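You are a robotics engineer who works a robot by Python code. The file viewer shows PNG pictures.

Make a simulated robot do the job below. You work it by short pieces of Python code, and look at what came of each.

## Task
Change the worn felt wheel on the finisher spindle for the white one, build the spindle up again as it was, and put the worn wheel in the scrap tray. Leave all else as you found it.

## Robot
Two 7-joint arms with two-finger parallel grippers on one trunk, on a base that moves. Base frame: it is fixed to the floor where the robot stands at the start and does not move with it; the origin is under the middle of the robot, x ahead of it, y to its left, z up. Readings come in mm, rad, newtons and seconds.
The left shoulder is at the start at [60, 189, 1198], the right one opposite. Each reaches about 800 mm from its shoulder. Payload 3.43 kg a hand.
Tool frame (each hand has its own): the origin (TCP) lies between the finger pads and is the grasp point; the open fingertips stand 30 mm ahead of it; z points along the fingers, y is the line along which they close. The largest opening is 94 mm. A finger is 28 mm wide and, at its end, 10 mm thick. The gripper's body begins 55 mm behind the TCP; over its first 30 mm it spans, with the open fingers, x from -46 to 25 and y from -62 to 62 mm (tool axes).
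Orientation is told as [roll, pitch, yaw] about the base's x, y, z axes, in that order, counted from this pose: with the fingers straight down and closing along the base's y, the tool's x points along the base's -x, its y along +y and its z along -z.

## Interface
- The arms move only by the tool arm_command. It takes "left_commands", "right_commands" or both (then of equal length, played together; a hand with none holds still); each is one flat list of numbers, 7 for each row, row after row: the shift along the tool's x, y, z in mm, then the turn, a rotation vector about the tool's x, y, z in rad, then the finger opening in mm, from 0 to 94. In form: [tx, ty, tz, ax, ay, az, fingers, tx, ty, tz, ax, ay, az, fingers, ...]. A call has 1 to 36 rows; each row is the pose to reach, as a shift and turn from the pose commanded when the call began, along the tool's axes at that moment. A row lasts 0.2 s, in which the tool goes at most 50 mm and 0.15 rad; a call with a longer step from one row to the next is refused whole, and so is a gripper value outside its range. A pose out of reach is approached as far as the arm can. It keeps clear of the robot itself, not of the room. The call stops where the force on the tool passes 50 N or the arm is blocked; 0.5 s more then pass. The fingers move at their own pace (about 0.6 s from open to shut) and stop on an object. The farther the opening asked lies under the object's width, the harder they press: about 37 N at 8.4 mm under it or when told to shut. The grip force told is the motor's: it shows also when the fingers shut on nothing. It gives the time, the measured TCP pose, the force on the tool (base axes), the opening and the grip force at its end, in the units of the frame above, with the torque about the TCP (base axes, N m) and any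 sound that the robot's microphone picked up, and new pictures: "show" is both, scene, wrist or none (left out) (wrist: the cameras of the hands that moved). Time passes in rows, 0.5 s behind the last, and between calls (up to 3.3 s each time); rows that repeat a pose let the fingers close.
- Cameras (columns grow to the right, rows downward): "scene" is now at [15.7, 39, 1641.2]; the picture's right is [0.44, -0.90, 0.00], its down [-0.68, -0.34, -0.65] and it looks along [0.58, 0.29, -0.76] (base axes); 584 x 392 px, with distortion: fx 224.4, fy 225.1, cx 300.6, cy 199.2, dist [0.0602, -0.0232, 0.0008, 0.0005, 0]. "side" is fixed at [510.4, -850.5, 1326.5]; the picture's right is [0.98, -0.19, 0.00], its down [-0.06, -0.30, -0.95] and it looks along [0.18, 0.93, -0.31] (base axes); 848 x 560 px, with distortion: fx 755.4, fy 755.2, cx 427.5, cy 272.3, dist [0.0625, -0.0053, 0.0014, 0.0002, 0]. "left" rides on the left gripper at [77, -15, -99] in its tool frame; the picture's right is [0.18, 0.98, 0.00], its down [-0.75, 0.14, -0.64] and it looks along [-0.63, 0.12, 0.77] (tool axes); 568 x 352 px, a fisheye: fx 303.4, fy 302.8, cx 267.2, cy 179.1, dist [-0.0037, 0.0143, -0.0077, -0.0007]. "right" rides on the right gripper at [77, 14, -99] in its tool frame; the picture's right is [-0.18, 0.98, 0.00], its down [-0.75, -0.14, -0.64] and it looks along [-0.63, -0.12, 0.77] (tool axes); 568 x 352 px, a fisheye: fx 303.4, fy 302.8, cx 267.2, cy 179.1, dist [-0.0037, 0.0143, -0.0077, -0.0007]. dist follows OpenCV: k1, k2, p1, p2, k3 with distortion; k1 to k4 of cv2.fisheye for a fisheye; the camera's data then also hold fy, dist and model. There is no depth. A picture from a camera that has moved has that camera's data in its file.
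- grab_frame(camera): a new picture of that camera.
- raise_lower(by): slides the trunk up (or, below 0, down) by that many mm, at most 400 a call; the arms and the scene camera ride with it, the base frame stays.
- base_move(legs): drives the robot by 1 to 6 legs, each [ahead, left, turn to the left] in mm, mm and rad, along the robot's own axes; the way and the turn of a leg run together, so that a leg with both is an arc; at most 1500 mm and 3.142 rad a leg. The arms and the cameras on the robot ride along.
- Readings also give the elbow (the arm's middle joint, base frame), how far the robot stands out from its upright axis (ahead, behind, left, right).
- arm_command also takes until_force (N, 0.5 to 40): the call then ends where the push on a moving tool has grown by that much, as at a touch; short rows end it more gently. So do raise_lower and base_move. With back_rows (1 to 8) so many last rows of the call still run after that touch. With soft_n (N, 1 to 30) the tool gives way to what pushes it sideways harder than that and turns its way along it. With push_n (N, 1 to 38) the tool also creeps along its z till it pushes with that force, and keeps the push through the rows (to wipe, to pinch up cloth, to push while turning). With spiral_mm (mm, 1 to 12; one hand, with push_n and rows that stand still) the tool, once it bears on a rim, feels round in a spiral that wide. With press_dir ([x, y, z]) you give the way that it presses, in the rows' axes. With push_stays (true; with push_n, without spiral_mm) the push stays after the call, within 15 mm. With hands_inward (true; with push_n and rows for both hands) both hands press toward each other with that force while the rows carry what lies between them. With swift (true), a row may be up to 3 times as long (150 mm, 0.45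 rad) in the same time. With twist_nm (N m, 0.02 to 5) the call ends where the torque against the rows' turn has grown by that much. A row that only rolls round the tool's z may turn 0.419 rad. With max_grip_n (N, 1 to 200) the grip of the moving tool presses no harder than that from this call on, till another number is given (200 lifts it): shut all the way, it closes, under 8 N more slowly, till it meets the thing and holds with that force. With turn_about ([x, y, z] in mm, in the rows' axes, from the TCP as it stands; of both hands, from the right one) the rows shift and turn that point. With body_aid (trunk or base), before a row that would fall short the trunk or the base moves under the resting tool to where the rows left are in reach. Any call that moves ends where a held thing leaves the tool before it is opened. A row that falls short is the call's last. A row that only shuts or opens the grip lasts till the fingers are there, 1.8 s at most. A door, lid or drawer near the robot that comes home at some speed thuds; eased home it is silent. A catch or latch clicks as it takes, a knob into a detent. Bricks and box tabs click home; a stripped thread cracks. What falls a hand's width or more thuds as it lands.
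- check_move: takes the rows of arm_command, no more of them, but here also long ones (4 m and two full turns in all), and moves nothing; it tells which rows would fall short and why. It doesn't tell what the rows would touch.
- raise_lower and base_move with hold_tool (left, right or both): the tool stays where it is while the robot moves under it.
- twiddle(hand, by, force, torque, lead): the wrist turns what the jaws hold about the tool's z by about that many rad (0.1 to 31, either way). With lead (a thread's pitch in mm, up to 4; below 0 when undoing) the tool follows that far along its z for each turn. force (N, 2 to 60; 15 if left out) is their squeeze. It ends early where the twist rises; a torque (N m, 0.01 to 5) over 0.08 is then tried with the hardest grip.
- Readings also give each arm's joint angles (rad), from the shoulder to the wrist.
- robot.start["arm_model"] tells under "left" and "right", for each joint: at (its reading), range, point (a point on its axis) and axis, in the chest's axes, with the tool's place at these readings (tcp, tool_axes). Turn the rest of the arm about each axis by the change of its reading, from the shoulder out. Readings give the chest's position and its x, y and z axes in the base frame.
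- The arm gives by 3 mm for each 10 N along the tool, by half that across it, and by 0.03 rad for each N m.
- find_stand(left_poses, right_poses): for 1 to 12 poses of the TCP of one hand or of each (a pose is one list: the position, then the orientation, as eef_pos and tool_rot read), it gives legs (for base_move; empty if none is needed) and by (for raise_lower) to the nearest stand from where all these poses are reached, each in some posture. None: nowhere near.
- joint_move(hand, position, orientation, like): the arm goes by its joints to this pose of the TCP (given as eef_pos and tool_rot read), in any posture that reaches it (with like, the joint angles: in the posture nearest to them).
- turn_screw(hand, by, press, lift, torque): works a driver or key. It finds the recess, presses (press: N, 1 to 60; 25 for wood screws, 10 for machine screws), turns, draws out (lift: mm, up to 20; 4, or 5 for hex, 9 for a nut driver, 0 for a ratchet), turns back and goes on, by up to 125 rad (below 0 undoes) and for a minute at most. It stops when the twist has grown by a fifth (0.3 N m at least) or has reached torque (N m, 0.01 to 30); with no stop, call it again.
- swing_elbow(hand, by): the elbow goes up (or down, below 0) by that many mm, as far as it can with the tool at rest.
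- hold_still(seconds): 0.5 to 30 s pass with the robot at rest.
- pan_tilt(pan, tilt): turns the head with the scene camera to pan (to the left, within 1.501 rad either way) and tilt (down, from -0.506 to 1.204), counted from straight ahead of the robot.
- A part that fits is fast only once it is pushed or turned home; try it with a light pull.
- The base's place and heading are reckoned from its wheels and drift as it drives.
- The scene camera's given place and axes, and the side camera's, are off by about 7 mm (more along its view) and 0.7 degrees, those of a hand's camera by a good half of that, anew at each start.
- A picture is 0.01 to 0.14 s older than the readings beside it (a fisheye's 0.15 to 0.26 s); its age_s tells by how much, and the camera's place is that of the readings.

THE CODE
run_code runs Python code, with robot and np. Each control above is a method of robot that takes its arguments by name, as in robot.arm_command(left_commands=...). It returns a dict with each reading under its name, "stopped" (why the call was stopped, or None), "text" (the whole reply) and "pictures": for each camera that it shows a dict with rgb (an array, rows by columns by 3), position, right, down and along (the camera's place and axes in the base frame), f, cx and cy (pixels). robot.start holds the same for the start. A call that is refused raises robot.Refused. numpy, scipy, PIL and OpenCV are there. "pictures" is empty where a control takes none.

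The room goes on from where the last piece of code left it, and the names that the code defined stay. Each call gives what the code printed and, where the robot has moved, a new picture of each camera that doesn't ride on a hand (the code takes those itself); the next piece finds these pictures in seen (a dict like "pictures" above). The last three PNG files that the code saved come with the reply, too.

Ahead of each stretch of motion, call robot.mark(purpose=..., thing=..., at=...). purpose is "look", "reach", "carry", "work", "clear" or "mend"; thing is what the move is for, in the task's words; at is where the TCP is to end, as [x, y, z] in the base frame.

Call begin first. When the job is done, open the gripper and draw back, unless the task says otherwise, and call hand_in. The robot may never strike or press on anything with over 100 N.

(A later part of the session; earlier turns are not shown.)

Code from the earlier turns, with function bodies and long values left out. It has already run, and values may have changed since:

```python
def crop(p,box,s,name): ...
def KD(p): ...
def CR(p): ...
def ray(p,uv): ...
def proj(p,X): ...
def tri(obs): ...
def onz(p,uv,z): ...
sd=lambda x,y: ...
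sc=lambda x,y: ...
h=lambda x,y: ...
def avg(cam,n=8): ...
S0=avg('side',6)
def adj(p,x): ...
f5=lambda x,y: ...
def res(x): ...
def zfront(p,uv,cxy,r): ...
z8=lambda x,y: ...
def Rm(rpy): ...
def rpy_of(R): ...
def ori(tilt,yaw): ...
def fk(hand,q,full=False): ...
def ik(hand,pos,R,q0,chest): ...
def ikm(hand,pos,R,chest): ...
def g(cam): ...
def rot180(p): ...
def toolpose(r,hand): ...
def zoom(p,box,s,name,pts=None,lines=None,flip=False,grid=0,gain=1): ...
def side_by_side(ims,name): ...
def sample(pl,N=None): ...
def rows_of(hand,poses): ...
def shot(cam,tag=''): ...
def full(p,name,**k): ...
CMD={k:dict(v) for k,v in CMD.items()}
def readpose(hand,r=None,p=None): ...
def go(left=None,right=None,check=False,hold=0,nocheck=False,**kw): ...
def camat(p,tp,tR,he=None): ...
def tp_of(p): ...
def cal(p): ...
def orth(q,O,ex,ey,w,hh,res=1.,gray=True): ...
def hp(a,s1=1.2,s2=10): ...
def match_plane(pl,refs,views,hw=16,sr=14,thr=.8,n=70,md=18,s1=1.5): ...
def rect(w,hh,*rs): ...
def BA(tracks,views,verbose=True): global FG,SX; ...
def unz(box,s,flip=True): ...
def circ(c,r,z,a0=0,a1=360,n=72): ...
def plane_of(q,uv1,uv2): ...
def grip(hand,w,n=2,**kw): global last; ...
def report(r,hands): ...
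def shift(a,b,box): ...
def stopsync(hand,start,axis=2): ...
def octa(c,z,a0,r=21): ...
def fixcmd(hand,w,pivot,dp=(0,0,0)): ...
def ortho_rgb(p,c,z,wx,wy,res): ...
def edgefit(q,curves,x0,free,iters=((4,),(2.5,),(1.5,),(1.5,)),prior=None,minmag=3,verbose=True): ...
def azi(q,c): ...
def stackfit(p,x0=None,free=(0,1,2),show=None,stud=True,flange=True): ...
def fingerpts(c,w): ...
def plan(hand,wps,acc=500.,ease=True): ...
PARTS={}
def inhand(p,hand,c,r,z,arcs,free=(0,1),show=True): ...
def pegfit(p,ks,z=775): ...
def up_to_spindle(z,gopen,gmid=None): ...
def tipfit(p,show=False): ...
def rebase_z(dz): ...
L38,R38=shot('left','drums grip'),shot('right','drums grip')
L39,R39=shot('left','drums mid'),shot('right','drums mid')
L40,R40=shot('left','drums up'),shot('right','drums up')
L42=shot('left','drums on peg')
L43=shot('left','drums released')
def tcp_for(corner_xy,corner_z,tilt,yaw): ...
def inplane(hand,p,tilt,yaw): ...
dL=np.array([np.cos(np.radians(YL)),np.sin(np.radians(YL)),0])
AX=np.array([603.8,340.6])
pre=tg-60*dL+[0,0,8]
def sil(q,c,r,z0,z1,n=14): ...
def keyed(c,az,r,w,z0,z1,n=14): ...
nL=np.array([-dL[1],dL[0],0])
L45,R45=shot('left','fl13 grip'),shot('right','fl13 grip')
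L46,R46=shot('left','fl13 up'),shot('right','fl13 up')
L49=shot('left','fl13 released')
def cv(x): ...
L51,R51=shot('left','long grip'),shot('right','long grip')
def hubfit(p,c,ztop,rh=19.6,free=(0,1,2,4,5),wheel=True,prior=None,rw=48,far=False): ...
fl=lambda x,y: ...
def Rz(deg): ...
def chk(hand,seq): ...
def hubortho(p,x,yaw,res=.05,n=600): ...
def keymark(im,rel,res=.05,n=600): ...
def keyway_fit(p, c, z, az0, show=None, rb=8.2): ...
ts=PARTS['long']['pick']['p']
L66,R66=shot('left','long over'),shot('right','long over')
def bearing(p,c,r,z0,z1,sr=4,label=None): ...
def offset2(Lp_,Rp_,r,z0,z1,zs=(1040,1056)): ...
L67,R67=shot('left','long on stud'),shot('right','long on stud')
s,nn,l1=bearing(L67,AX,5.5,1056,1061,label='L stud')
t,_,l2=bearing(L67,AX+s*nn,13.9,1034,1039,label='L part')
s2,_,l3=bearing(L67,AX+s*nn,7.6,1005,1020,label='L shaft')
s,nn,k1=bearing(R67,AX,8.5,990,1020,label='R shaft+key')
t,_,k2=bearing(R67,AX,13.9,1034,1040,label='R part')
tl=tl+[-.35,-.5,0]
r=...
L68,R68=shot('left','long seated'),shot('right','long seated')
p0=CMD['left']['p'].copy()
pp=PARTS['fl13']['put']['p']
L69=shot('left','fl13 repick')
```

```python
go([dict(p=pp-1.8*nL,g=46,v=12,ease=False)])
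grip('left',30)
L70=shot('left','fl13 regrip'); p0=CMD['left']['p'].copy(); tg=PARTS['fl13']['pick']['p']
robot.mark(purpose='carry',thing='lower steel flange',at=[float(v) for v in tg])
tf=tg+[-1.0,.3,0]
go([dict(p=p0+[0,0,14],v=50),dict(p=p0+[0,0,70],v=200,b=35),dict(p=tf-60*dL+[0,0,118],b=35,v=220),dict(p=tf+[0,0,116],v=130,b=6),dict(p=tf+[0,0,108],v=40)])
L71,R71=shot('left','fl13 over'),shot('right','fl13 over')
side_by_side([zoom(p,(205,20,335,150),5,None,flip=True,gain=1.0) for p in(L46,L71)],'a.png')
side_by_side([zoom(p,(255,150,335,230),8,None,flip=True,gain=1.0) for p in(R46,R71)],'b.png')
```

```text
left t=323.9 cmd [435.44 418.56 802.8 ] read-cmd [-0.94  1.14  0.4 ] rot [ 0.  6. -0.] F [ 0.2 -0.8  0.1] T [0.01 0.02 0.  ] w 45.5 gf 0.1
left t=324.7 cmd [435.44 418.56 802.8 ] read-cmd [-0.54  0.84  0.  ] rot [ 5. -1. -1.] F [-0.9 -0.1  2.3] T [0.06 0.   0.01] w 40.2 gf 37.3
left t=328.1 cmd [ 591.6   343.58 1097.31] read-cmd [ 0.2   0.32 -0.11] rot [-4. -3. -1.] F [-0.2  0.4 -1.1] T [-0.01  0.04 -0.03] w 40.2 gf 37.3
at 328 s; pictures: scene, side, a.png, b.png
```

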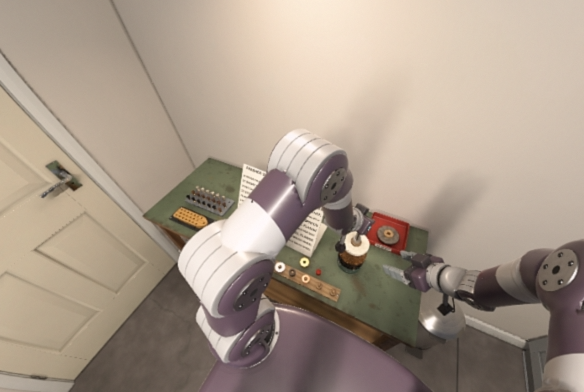

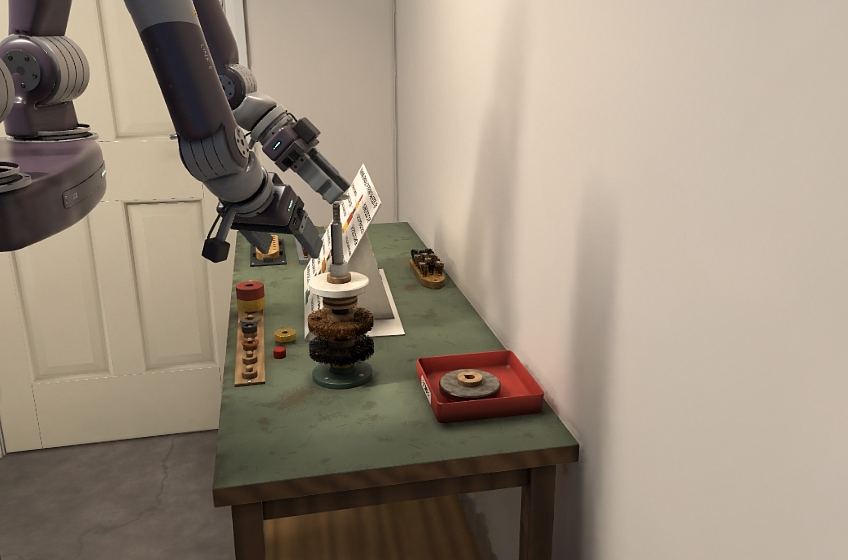

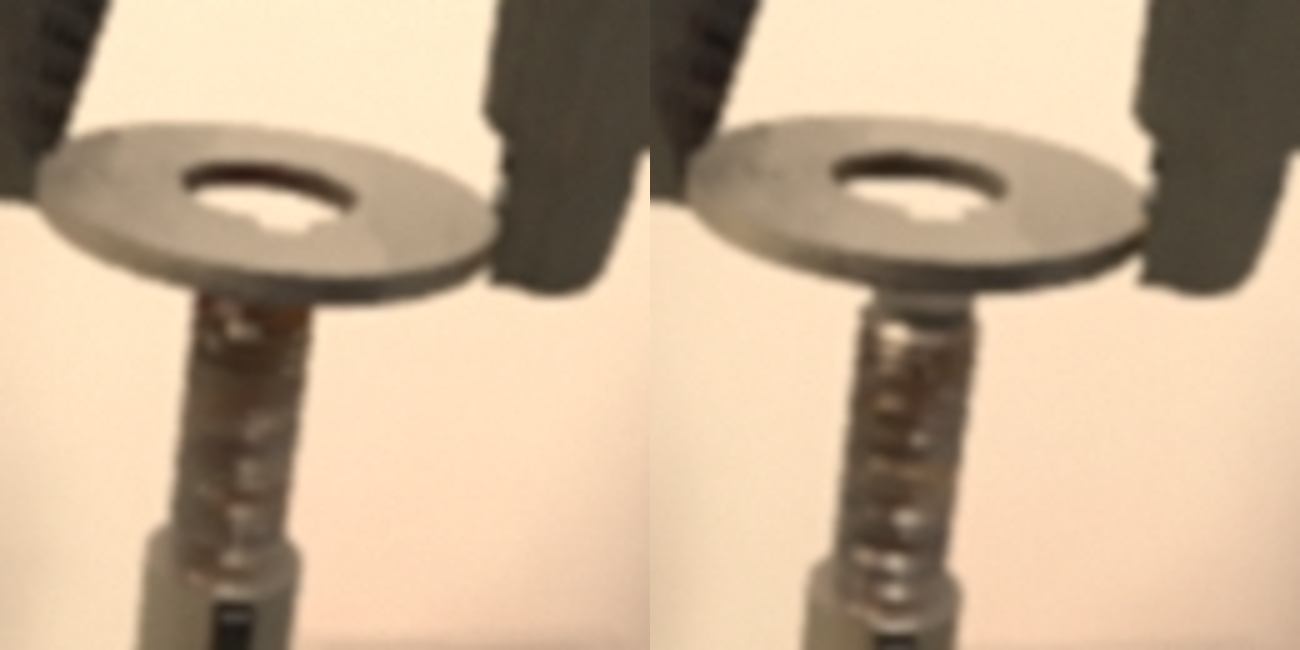

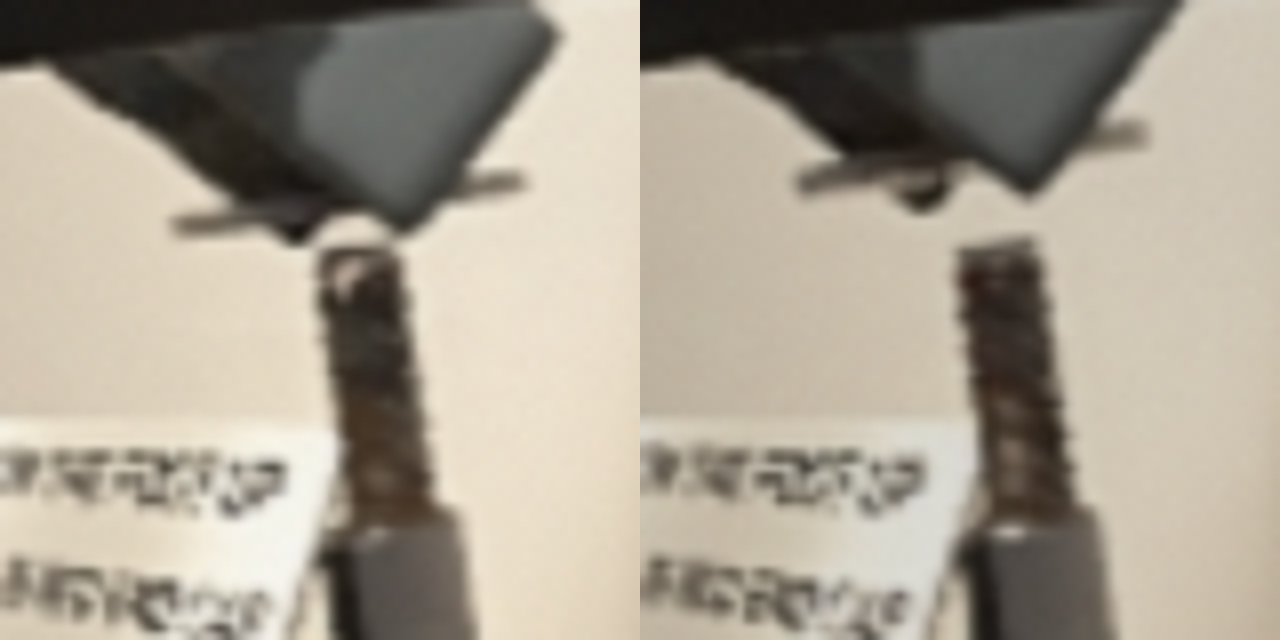

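```python
tf=tf+[.8,-1.5,0]
r=go([dict(p=tf+[0,0,104],v=15),dict(p=tf+[0,0,70],v=25)],until_force=3)
assert not r['stopped']
L72,R72=shot('left','fl13 on stud'),shot('right','fl13 on stud')
s,nn,l1=bearing(L72,AX,5.5,1044,1058,label='L stud')
side_by_side([zoom(L72,(205,20,335,170),5,None,flip=True,lines=l1),zoom(R72,(255,130,335,220),8,None,flip=True)],'a.png')
```

```text
left t=330.3 cmd [ 592.4   342.08 1059.31] read-cmd [ 0.8   0.22 -1.11] rot [-4. -3. -1.] F [-0.1  0.1  0. ] T [ 0.04 -0.02 -0.01] w 40.2 gf 36.7
L stud offset -0.24 along [0.16 0.99] r 5.31
at 330 s; pictures: scene, side, a.png
```

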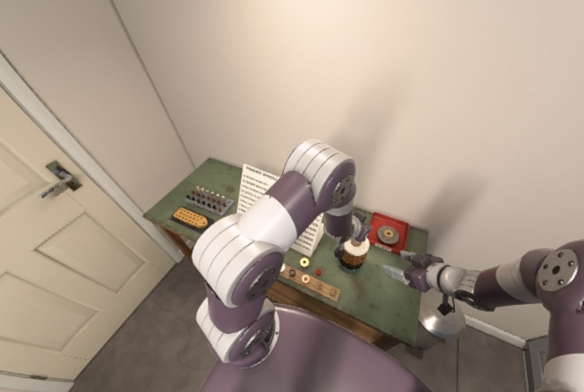

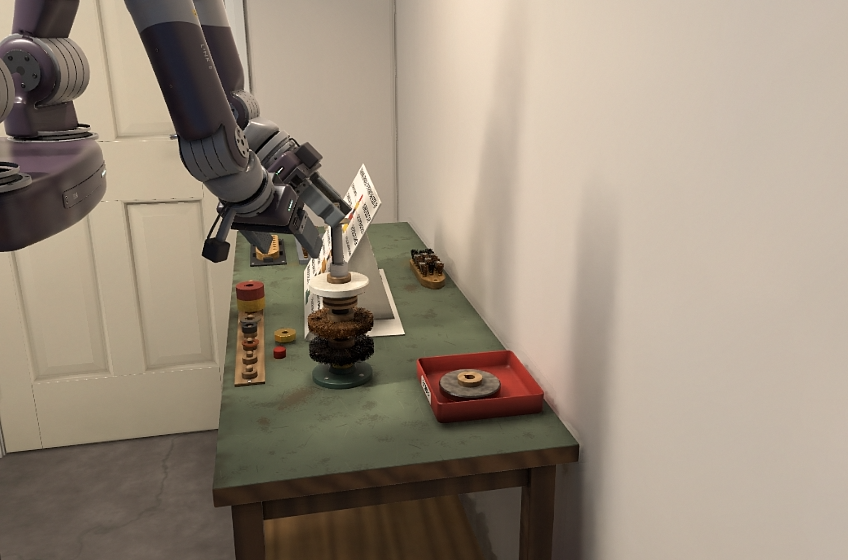

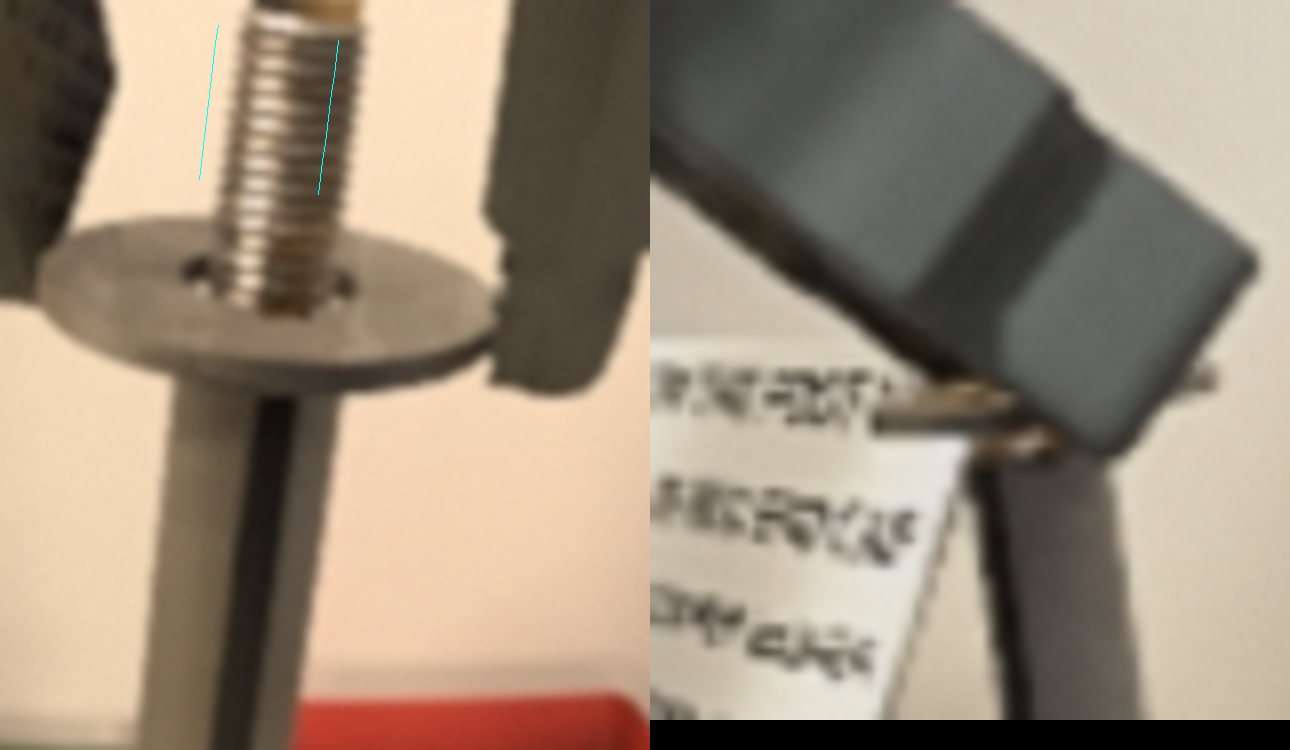

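```python
tf=tf+[-1.2,-.15,0]
r=go([dict(p=tf+[0,0,69],v=8),dict(p=tf+[0,0,56],v=10),dict(p=tf+[.3,0,6],v=25),dict(p=tf+[.3,0,-4],v=10,ease=False)],until_force=4)
if r['stopped']: stopsync('left',None)
print(CMD['left']['p'][2]-tg[2])
L73,R73=shot('left','fl13 seated'),shot('right','fl13 seated')
side_by_side([zoom(p,(190,40,360,230),3.5,None,flip=True,gain=1.0) for p in(L45,L73)],'a.png')
```

```text
left t=332.5 cmd [591.5  341.93 985.31] read-cmd [ 0.   -0.33 62.29] rot [-4. -3. -1.] F [0.8 1.  0.6] T [ 0.01 -0.02  0.  ] w 40.2 gf 36.7
  STOP: stopped in row 9 (left hand): the force on the tool changed by as much as was asked; the commanded pose now lies on the row's line, as far along as the tool got | stopped in row 9 (left hand): the force on the tool changed by as much as was asked; the commanded pose now lies on the row's line, as far along as the tool got
  synced [ 591.5   341.93 1047.21] [ 591.5  341.6 1047.6] [ 591.26  343.8  1046.82]
57.897379623861525
at 333 s; pictures: scene, side, a.png
```

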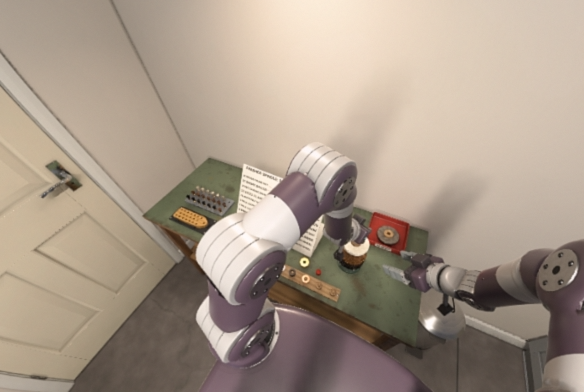

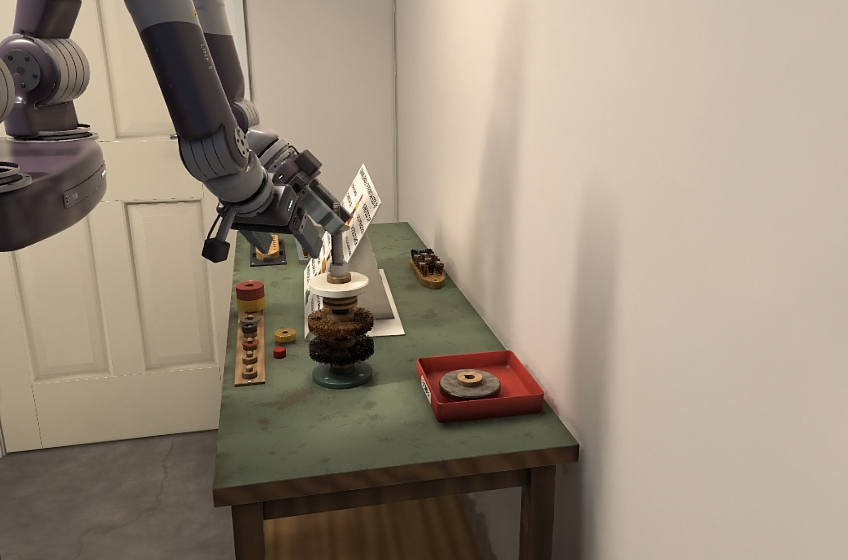

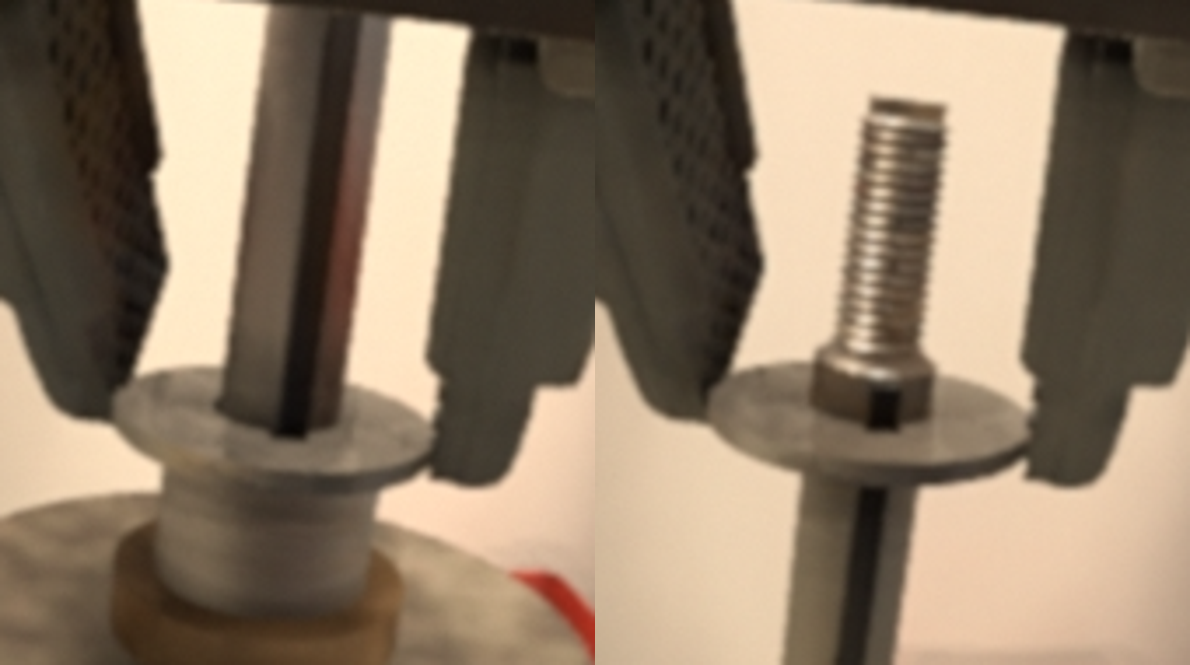

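```python
CMD['left']['p'][:2]=tf[:2]; tf=tf+[.3,.45,0]
r=go([dict(p=tf+[0,0,54],v=12),dict(p=tf+[0,0,6],v=25),dict(p=tf+[0,0,-4],v=10,ease=False)],until_force=6)
if r['stopped']: stopsync('left',None)
print(CMD['left']['p'][2]-tg[2])
L73,R73=shot('left','fl13 seated'),shot('right','fl13 seated')
side_by_side([zoom(p,(190,40,360,230),3.5,None,flip=True,gain=1.0) for p in(L45,L73)],'a.png')
```

```text
left t=336.6 cmd [591.5  342.38 985.31] read-cmd [0.9  1.32 3.59] rot [-4. -1. -1.] F [ 1.1 -0.2  1.4] T [0.02 0.   0.02] w 40.2 gf 37.0
  STOP: stopped in row 17 (left hand): the force on the tool changed by as much as was asked; the commanded pose now lies on the row's line, as far along as the tool got | stopped in row 17 (left hand): the force on the tool changed by as much as was asked; the commanded pose now lies on the row's line, as far along as the tool got
  synced [591.5  342.38 988.02] [592.4 343.7 988.9] [590.57 344.11 987.13]
-1.29714196877012
at 337 s; pictures: scene, side, a.png
```

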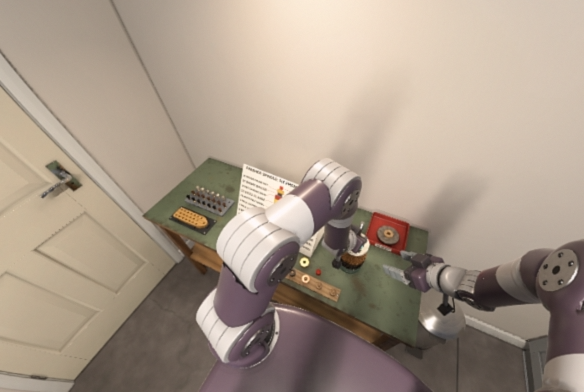

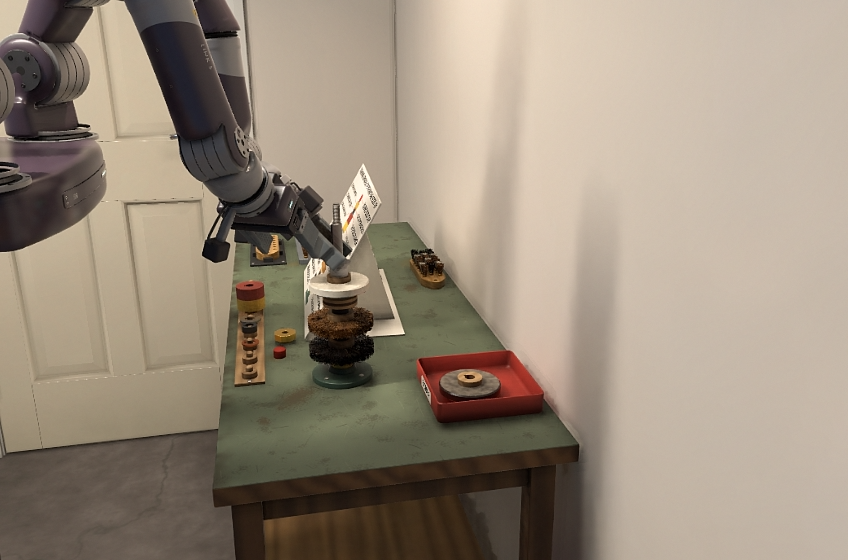

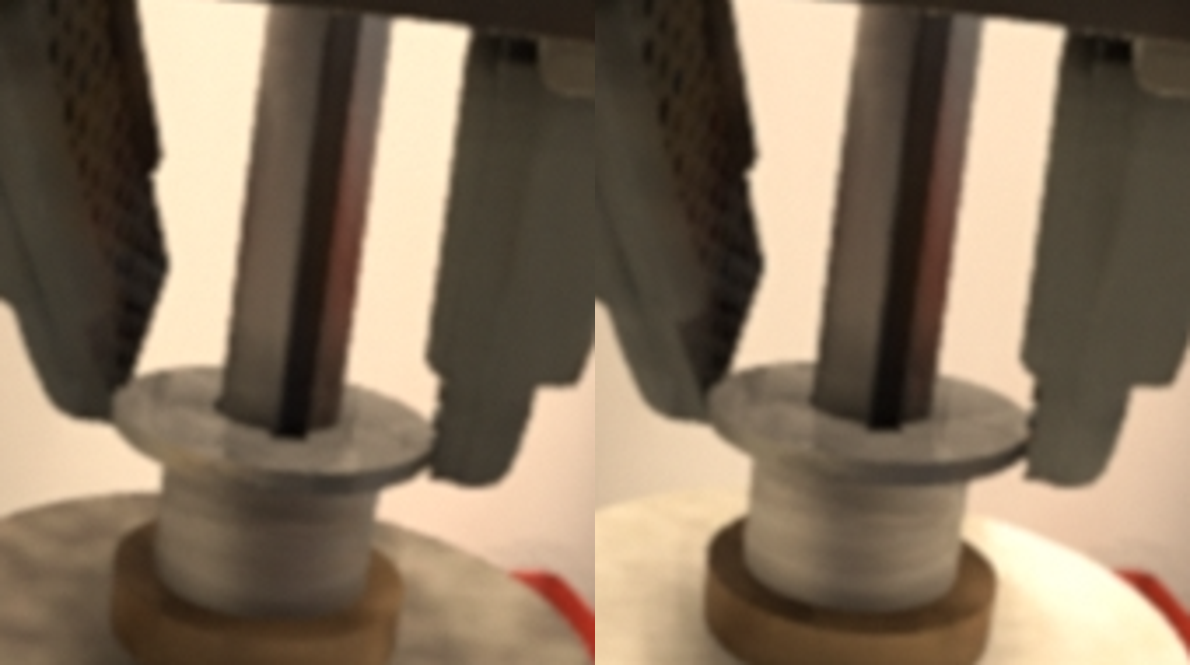

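```python
robot.mark(purpose='clear',thing='lower steel flange',at=[float(v) for v in pre])
grip('left',54,n=1)
p0=CMD['left']['p'].copy()
go([dict(p=p0-20*dL+[0,0,2],v=120,b=8),dict(p=pre-8*dL+[0,0,5],g=70,v=180,ease=False)])
dp=PARTS['drums']['put']['p']; above=np.array([444.3,668.2,905.])
robot.mark(purpose='reach',thing='red and yellow sanding drums',at=[float(v) for v in dp])
r=robot.joint_move(hand='left',position=[float(v) for v in above],orientation=[0,0,0],like=[.597,.76,.74,1.55,0.0,.1,-.6]); last=r
CMD['left']=dict(p=above.copy(),R=Rm([0,0,0]),g=70.); report(r,['left']); print(r['left_joint angles'],r['chest position'])
go([dict(p=[*above[:2],862],v=130)])
L74,R74=shot('left','drums pre'),shot('right','fl13 on')
q=cal(L74); a=azi(q,dp[:2])
def drumfit(p,c,zt):
    q=cal(p); a=azi(q,c)
    return edgefit(q,lambda x:[circ(x[:2],x[3],x[2],a+100,a+260,30),circ(x[:2],x[3],x[2]-23.5,a-45,a+45,20)],[*c,zt,27.45],(0,1,2),iters=((6,),(3,),(2,),(1.5,)))
x43,_=drumfit(L43,dp[:2],823.6); x74,ln=drumfit(L74,dp[:2],823)
side_by_side([zoom(L74,(170,10,380,200),4,None,flip=True,lines=ln),zoom(R74,(235,30,335,230),4,None,flip=True,gain=1.1)],'a.png')
```

```text
left t=337.1 cmd [591.5  342.38 988.02] read-cmd [1.   0.82 0.08] rot [-3. -1. -1.] F [-0.8 -0.3 -0.5] T [-0.01  0.    0.02] w 54.2 gf 0.1
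left t=338.5 cmd [ 528.37  365.11 1002.61] read-cmd [0.33 1.39 0.49] rot [-3.  0. -1.] F [ 0.8  0.6 -0.6] T [-0.01  0.    0.03] w 70.7 gf 0.0
left t=340.4 cmd [444.3 668.2 905. ] read-cmd [ 0.2  1.7 -0.1] rot [ 0.  1. -2.] F [ 0.1  0.4 -0.3] T [0.   0.04 0.01] w 70.7 gf 0.0
[0.599, 0.714, 0.695, 1.614, -0.003, 0.117, -0.597] [109.2, 293.7, 1264.5]
left t=342.3 cmd [444.3 668.2 862. ] read-cmd [-0.7 -0.5  1.4] rot [-2.  1. -2.] F [-0.1  0.  -0.2] T [ 0.01 -0.01  0.01] w 70.7 gf 0.1
  fit [443.62 668.75 823.4   27.45] n 50 / 50 mad 0.07
  fit [443.9  666.91 824.    27.45] n 50 / 50 mad 0.08
at 342 s; pictures: scene, side, a.png
```

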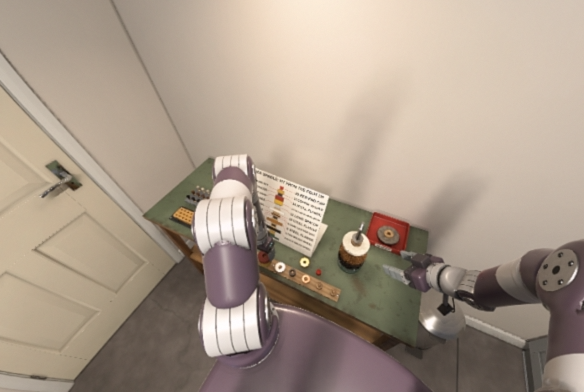

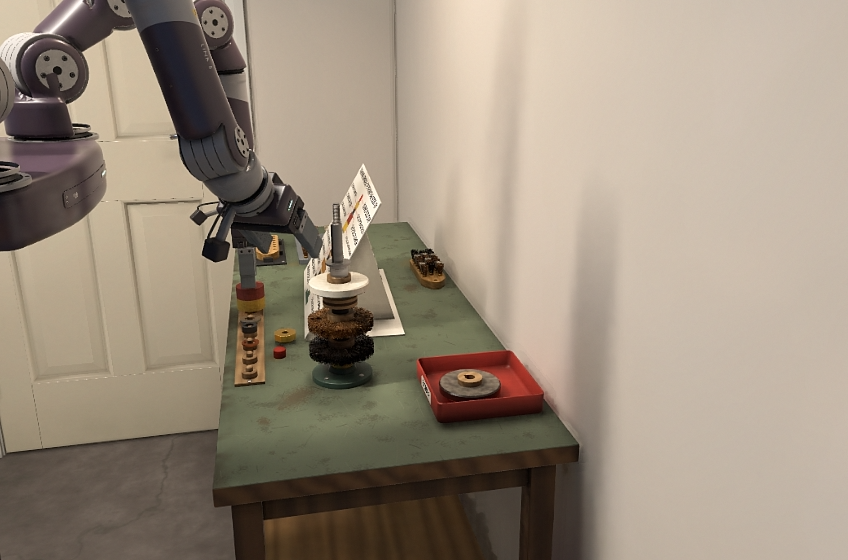

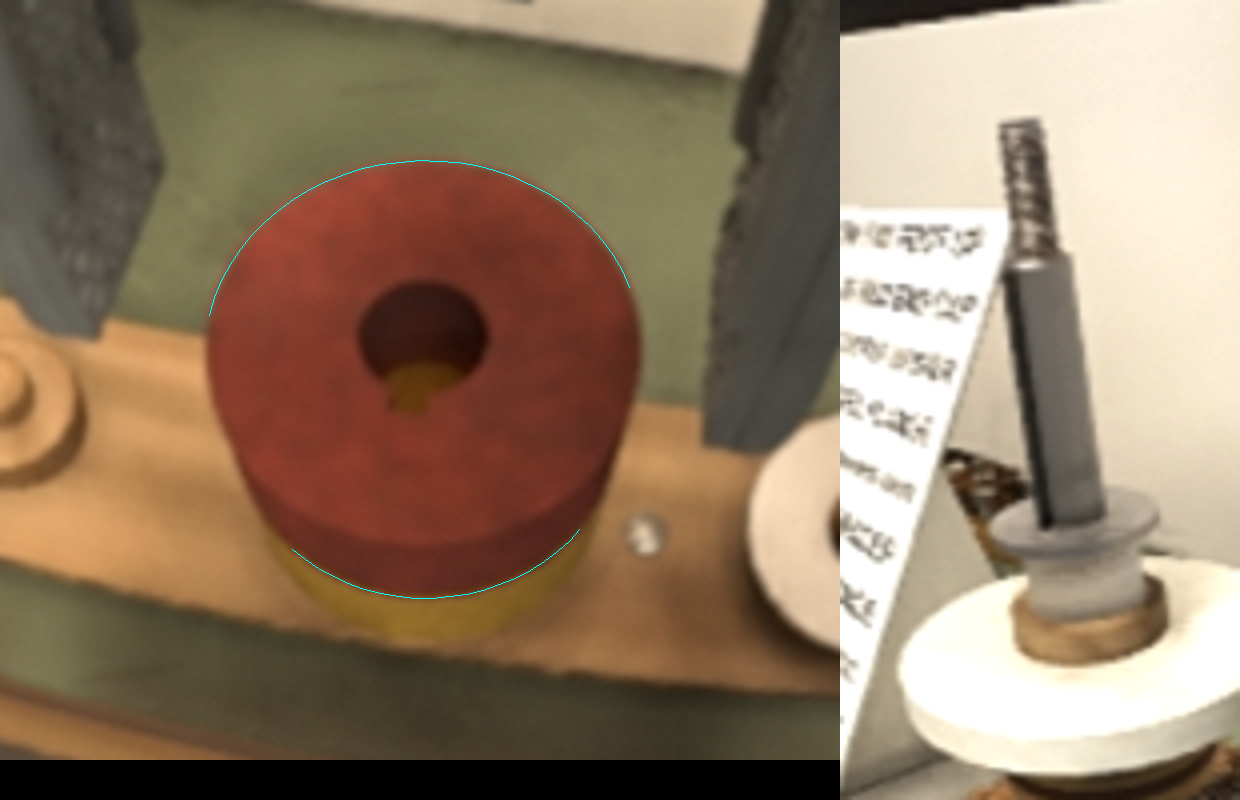

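```python
td=np.array([444.8,667.2,824.6])
go([dict(p=td+[0,0,25],v=80),dict(p=td,g=66,v=70)])
grip('left',40)
L75=shot('left','drums regrip'); x75,_=drumfit(L75,td[:2],823.6); x42,_=drumfit(L42,dp[:2],823.6); print(x75[:3]-td,x42[:3]-dp)
robot.mark(purpose='carry',thing='red and yellow sanding drums',at=[604,340.6,1014.7])
t0=np.array([604.1,340.2])
go([dict(p=td+[0,0,14],v=40),dict(p=td+[0,0,50],v=150),dict(p=[*td[:2],1120],b=100,v=200),dict(p=[*t0,1134],b=10,v=200),dict(p=[*t0,1120],v=40)])
L76,R76=shot('left','drums over'),shot('right','drums over')
side_by_side([zoom(p,(190,0,360,220),3.6,None,flip=True,gain=1.0) for p in(L40,L76)],'a.png')
side_by_side([zoom(p,(245,150,345,235),7,None,flip=True,gain=1.0) for p in(R40,R76)],'b.png')
```

```text
left t=343.6 cmd [444.8 667.2 824.6] read-cmd [-1.2 -0.8  0.6] rot [-5.  4. -3.] F [-0.2 -0.1  0.1] T [-0.02  0.03  0.  ] w 66.6 gf 0.0
left t=344.4 cmd [444.8 667.2 824.6] read-cmd [-0.2 -0.5  0.8] rot [ 1. -3.  0.] F [-1.1  1.3  1.5] T [0.09 0.02 0.  ] w 54.6 gf 37.4
  fit [443.9  667.16 823.56  27.45] n 50 / 50 mad 0.08
  fit [443.42 668.95 823.6   27.45] n 50 / 50 mad 0.12
[-0.9  -0.04 -1.04] [-1.08 -0.25 -0.74]
left t=350.3 cmd [ 604.1  340.2 1120. ] read-cmd [-0.1  0.1  0.3] rot [-1.  3. -3.] F [ 0.2  0.  -2.5] T [ 0.   -0.05 -0.02] w 54.6 gf 36.7
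at 350 s; pictures: scene, side, a.png, b.png
```

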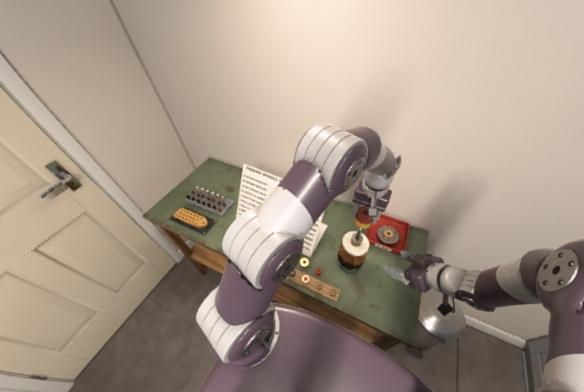

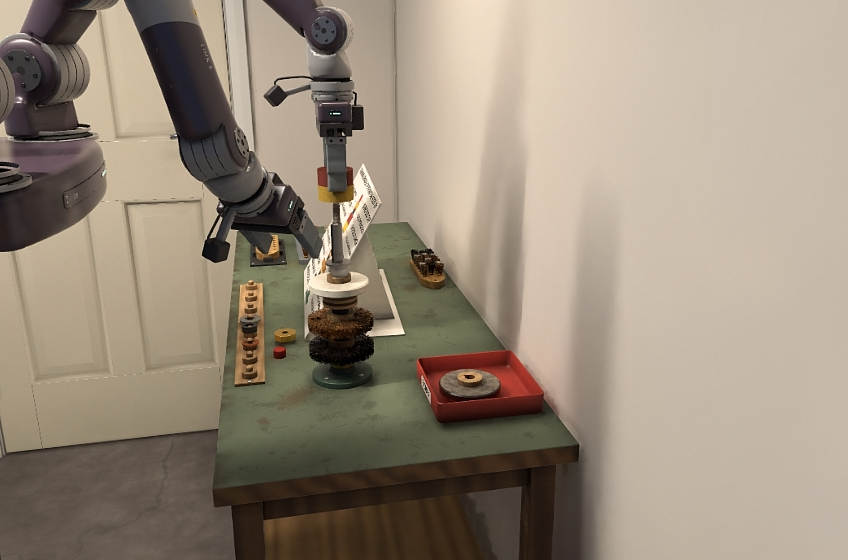

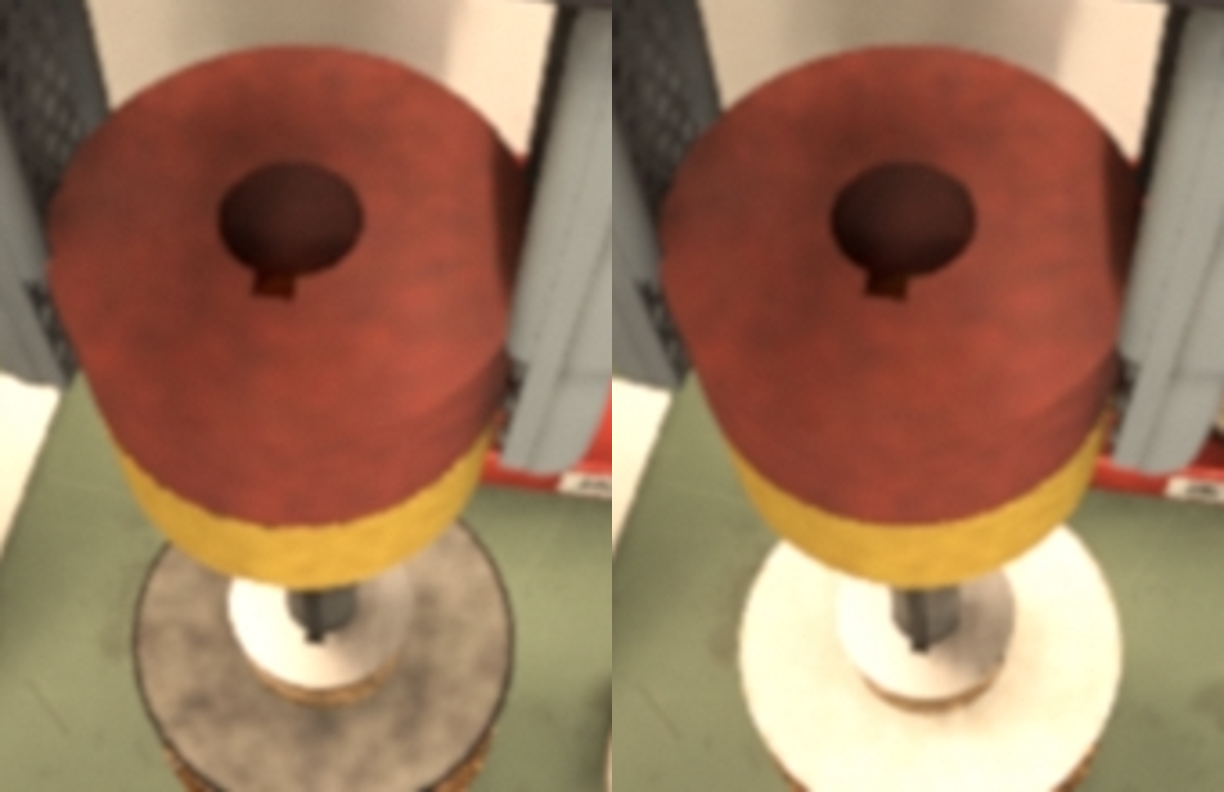

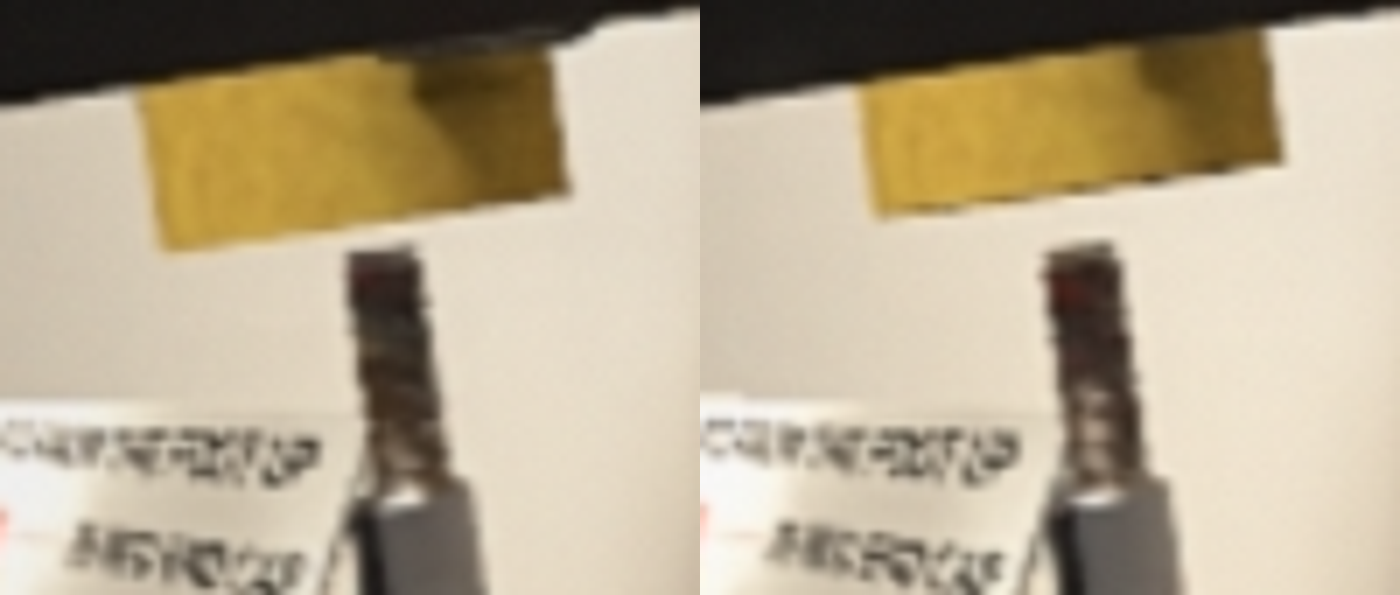

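```python
t0=t0+[-.6,.8]
r=go([dict(p=[*t0,1117],v=15),dict(p=[*t0,1082],v=25)],until_force=4)
assert not r['stopped']
L77,R77,S77=shot('left','drums on stud'),shot('right','drums on stud'),shot('side')
s,nn,k1=bearing(R77,AX,8.5,990,1015,label='R shaft+key'); t,_,k2=bearing(R77,AX,27.5,1036,1050,label='R part')
q=cal(L77); a=azi(q,AX)
xf,lf=edgefit(q,lambda x:[circ(x[:2],20.3,966.5,a-110,a+110,40)],[*AX],(0,1)); xd,ld=drumfit(L77,t0,1081)
q=cal(L39); xf0,_=edgefit(q,lambda x:[circ(x[:2],48.3,935.5,a+40,a+100,20),circ(x[:2],48.3,935.5,a-100,a-40,20)],[*AX],(0,1)); xd0,_=drumfit(L39,t0,1074)
side_by_side([zoom(L77,(190,0,360,220),3.6,None,flip=True,lines=lf+ld),zoom(R77,(240,110,345,225),7,None,flip=True,lines=k1+k2)],'a.png')
```

```text
left t=352.7 cmd [ 603.5  341.  1082. ] read-cmd [-0.7 -0.2 -0.2] rot [-1.  3. -3.] F [-0.1  0.4 -1.1] T [0.   0.01 0.03] w 54.6 gf 36.9
R shaft+key offset 0.73 along [-0.84  0.54] r 8.46
R part offset 0.85 along [-0.84  0.54] r 27.71
  fit [601.2  338.45] n 31 / 40 mad 0.28
  fit [ 602.71  340.93 1080.94   27.45] n 49 / 50 mad 0.06
  fit [604.46 340.49] n 36 / 40 mad 0.52
  fit [ 602.99  340.97 1074.11   27.45] n 49 / 50 mad 0.12
at 353 s; pictures: scene, side, a.png
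```

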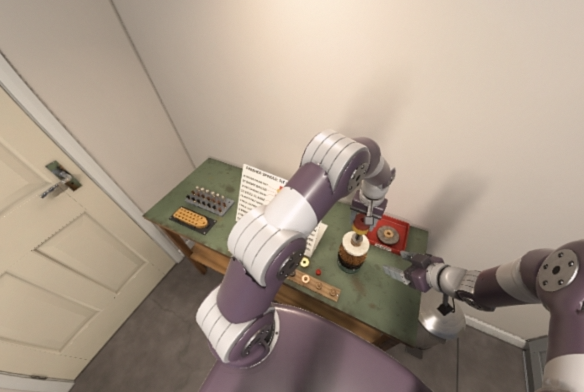

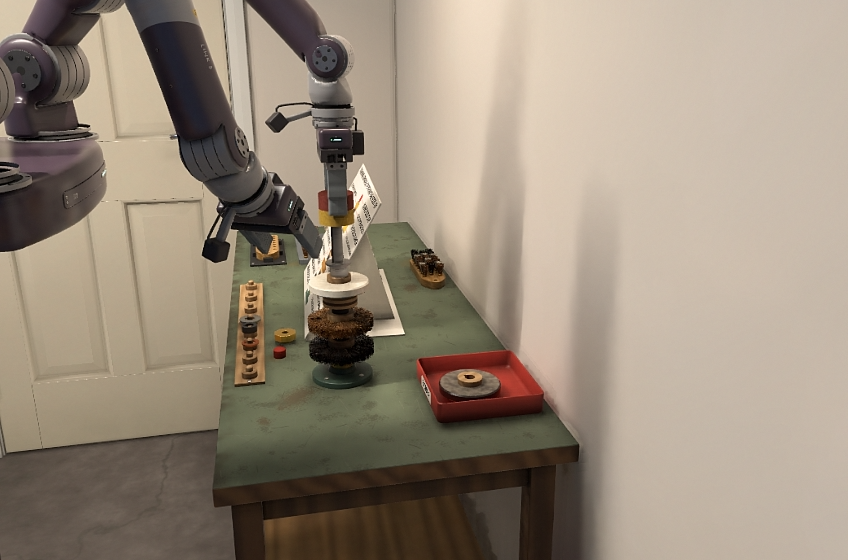

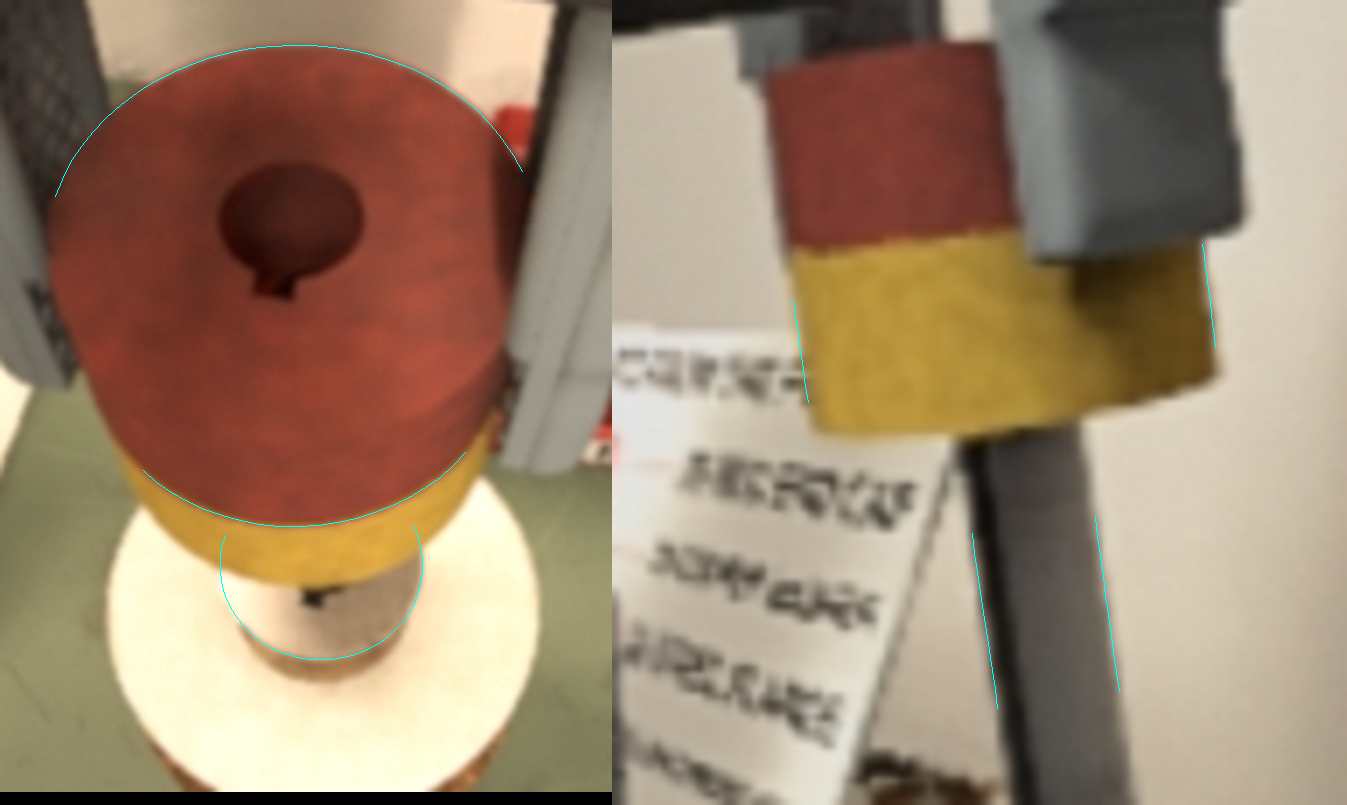

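```python
s,nn,s1=bearing(S77,AX,27.5,1036,1052,sr=2.5,label='S yellow'); _,_,s2=bearing(S77,AX,27.5,1060,1078,sr=2.5,label='S red'); _,_,s3=bearing(S77,AX,13.9,947,960,sr=2,label='S spacer')
bearing(S0 | dict(cam='side'),AX,27.5,968,988,sr=2.5,label='S0 yellow'); bearing(S0| dict(cam='side'),AX,13.9,947,956,sr=2,label='S0 spacer'); bearing(S0| dict(cam='side'),AX,10.8,1053,1063,sr=2,label='S0 cap')
def wheelfit(p,r):
    q=cal(p); a=azi(q,AX); return edgefit(q,lambda x:[circ(x[:2],x[2],929,a+55,a+105,20),circ(x[:2],x[2],929,a-105,a-55,20)],[*AX,r],(0,1,2),prior=[1.5,9,9])
for p in(L38,L39,L40,L76,L77): print(p['tag'],p['cmd']['left']['p']); x,ln=wheelfit(p,49.3)
zoom(S77,(305,180,370,290),9,'a.png',lines=s1+s2+s3)
```

```text
S yellow offset -0.14 along [-1.    0.07] r 27.76
S red offset 0.08 along [-1.    0.07] r 27.65
S spacer offset 1.34 along [-1.    0.07] r 14.92
S0 yellow offset -0.35 along [-1.    0.07] r 27.49
S0 spacer offset 0.46 along [-1.    0.07] r 13.9
S0 cap offset 0.05 along [-1.    0.07] r 10.99
drums grip [ 604.   341.2 1012.5]
  fit [603.64 341.2   49.84] n 33 / 40 mad 0.05
drums mid [ 604.   341.2 1075. ]
  fit [605.67 340.09  49.99] n 37 / 40 mad 0.09
drums up [ 604.1  340.6 1119. ]
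  fit [606.01 338.05  49.72] n 34 / 40 mad 0.09
drums over [ 604.1  340.2 1120. ]
  fit [603.02 339.71  50.31] n 40 / 40 mad 0.05
drums on stud [ 603.5  341.  1082. ]
  fit [603.49 339.02  50.33] n 40 / 40 mad 0.06
at 353 s; pictures: a.png
```

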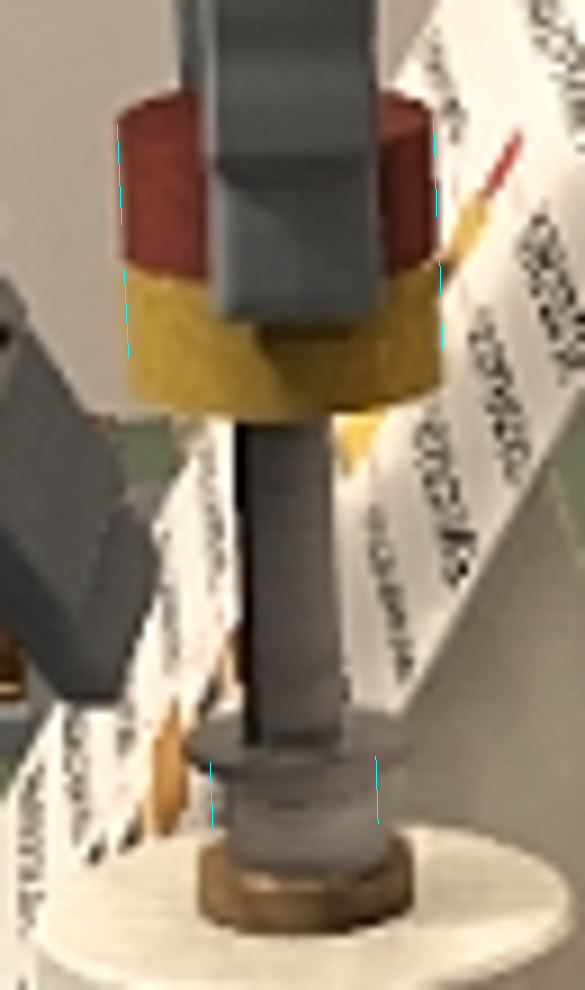

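```python
t0=t0+[0,-1.2]; zd=PARTS['drums']['pick']['p'][2]
r=go([dict(p=[*t0,1081],v=8),dict(p=[*t0,1068],v=10),dict(p=[*t0,1056],v=25),dict(p=[*t0,1044],v=15),dict(p=[*t0,zd+6],v=25),dict(p=[*t0,zd-4],v=10,ease=False)],until_force=8)
if r['stopped']: stopsync('left',None)
print(CMD['left']['p'][2]-zd)
L78,R78=shot('left','drums seated'),shot('right','drums seated')
side_by_side([zoom(p,(235,60,340,230),5,None,flip=True,gain=1.1) for p in(R38,R78)],'a.png')
```

```text
left t=358.3 cmd [ 603.5  339.8 1010.7] read-cmd [-0.1  1.   3.1] rot [-1.  1. -3.] F [ 1.1 -0.1 -0.6] T [ 0.01 -0.01  0.  ] w 54.6 gf 36.9
  STOP: stopped in row 24 (left hand): the force on the tool changed by as much as was asked; the commanded pose now lies on the row's line, as far along as the tool got | stopped in row 24 (left hand): the force on the tool changed by as much as was asked; the commanded pose now lies on the row's line, as far along as the tool got
  synced [ 603.5   339.8  1013.53] [ 603.4  340.8 1013.8] [ 603.58  341.02 1013.26]
-1.1696093798689162
at 358 s; pictures: scene, side, a.png
```

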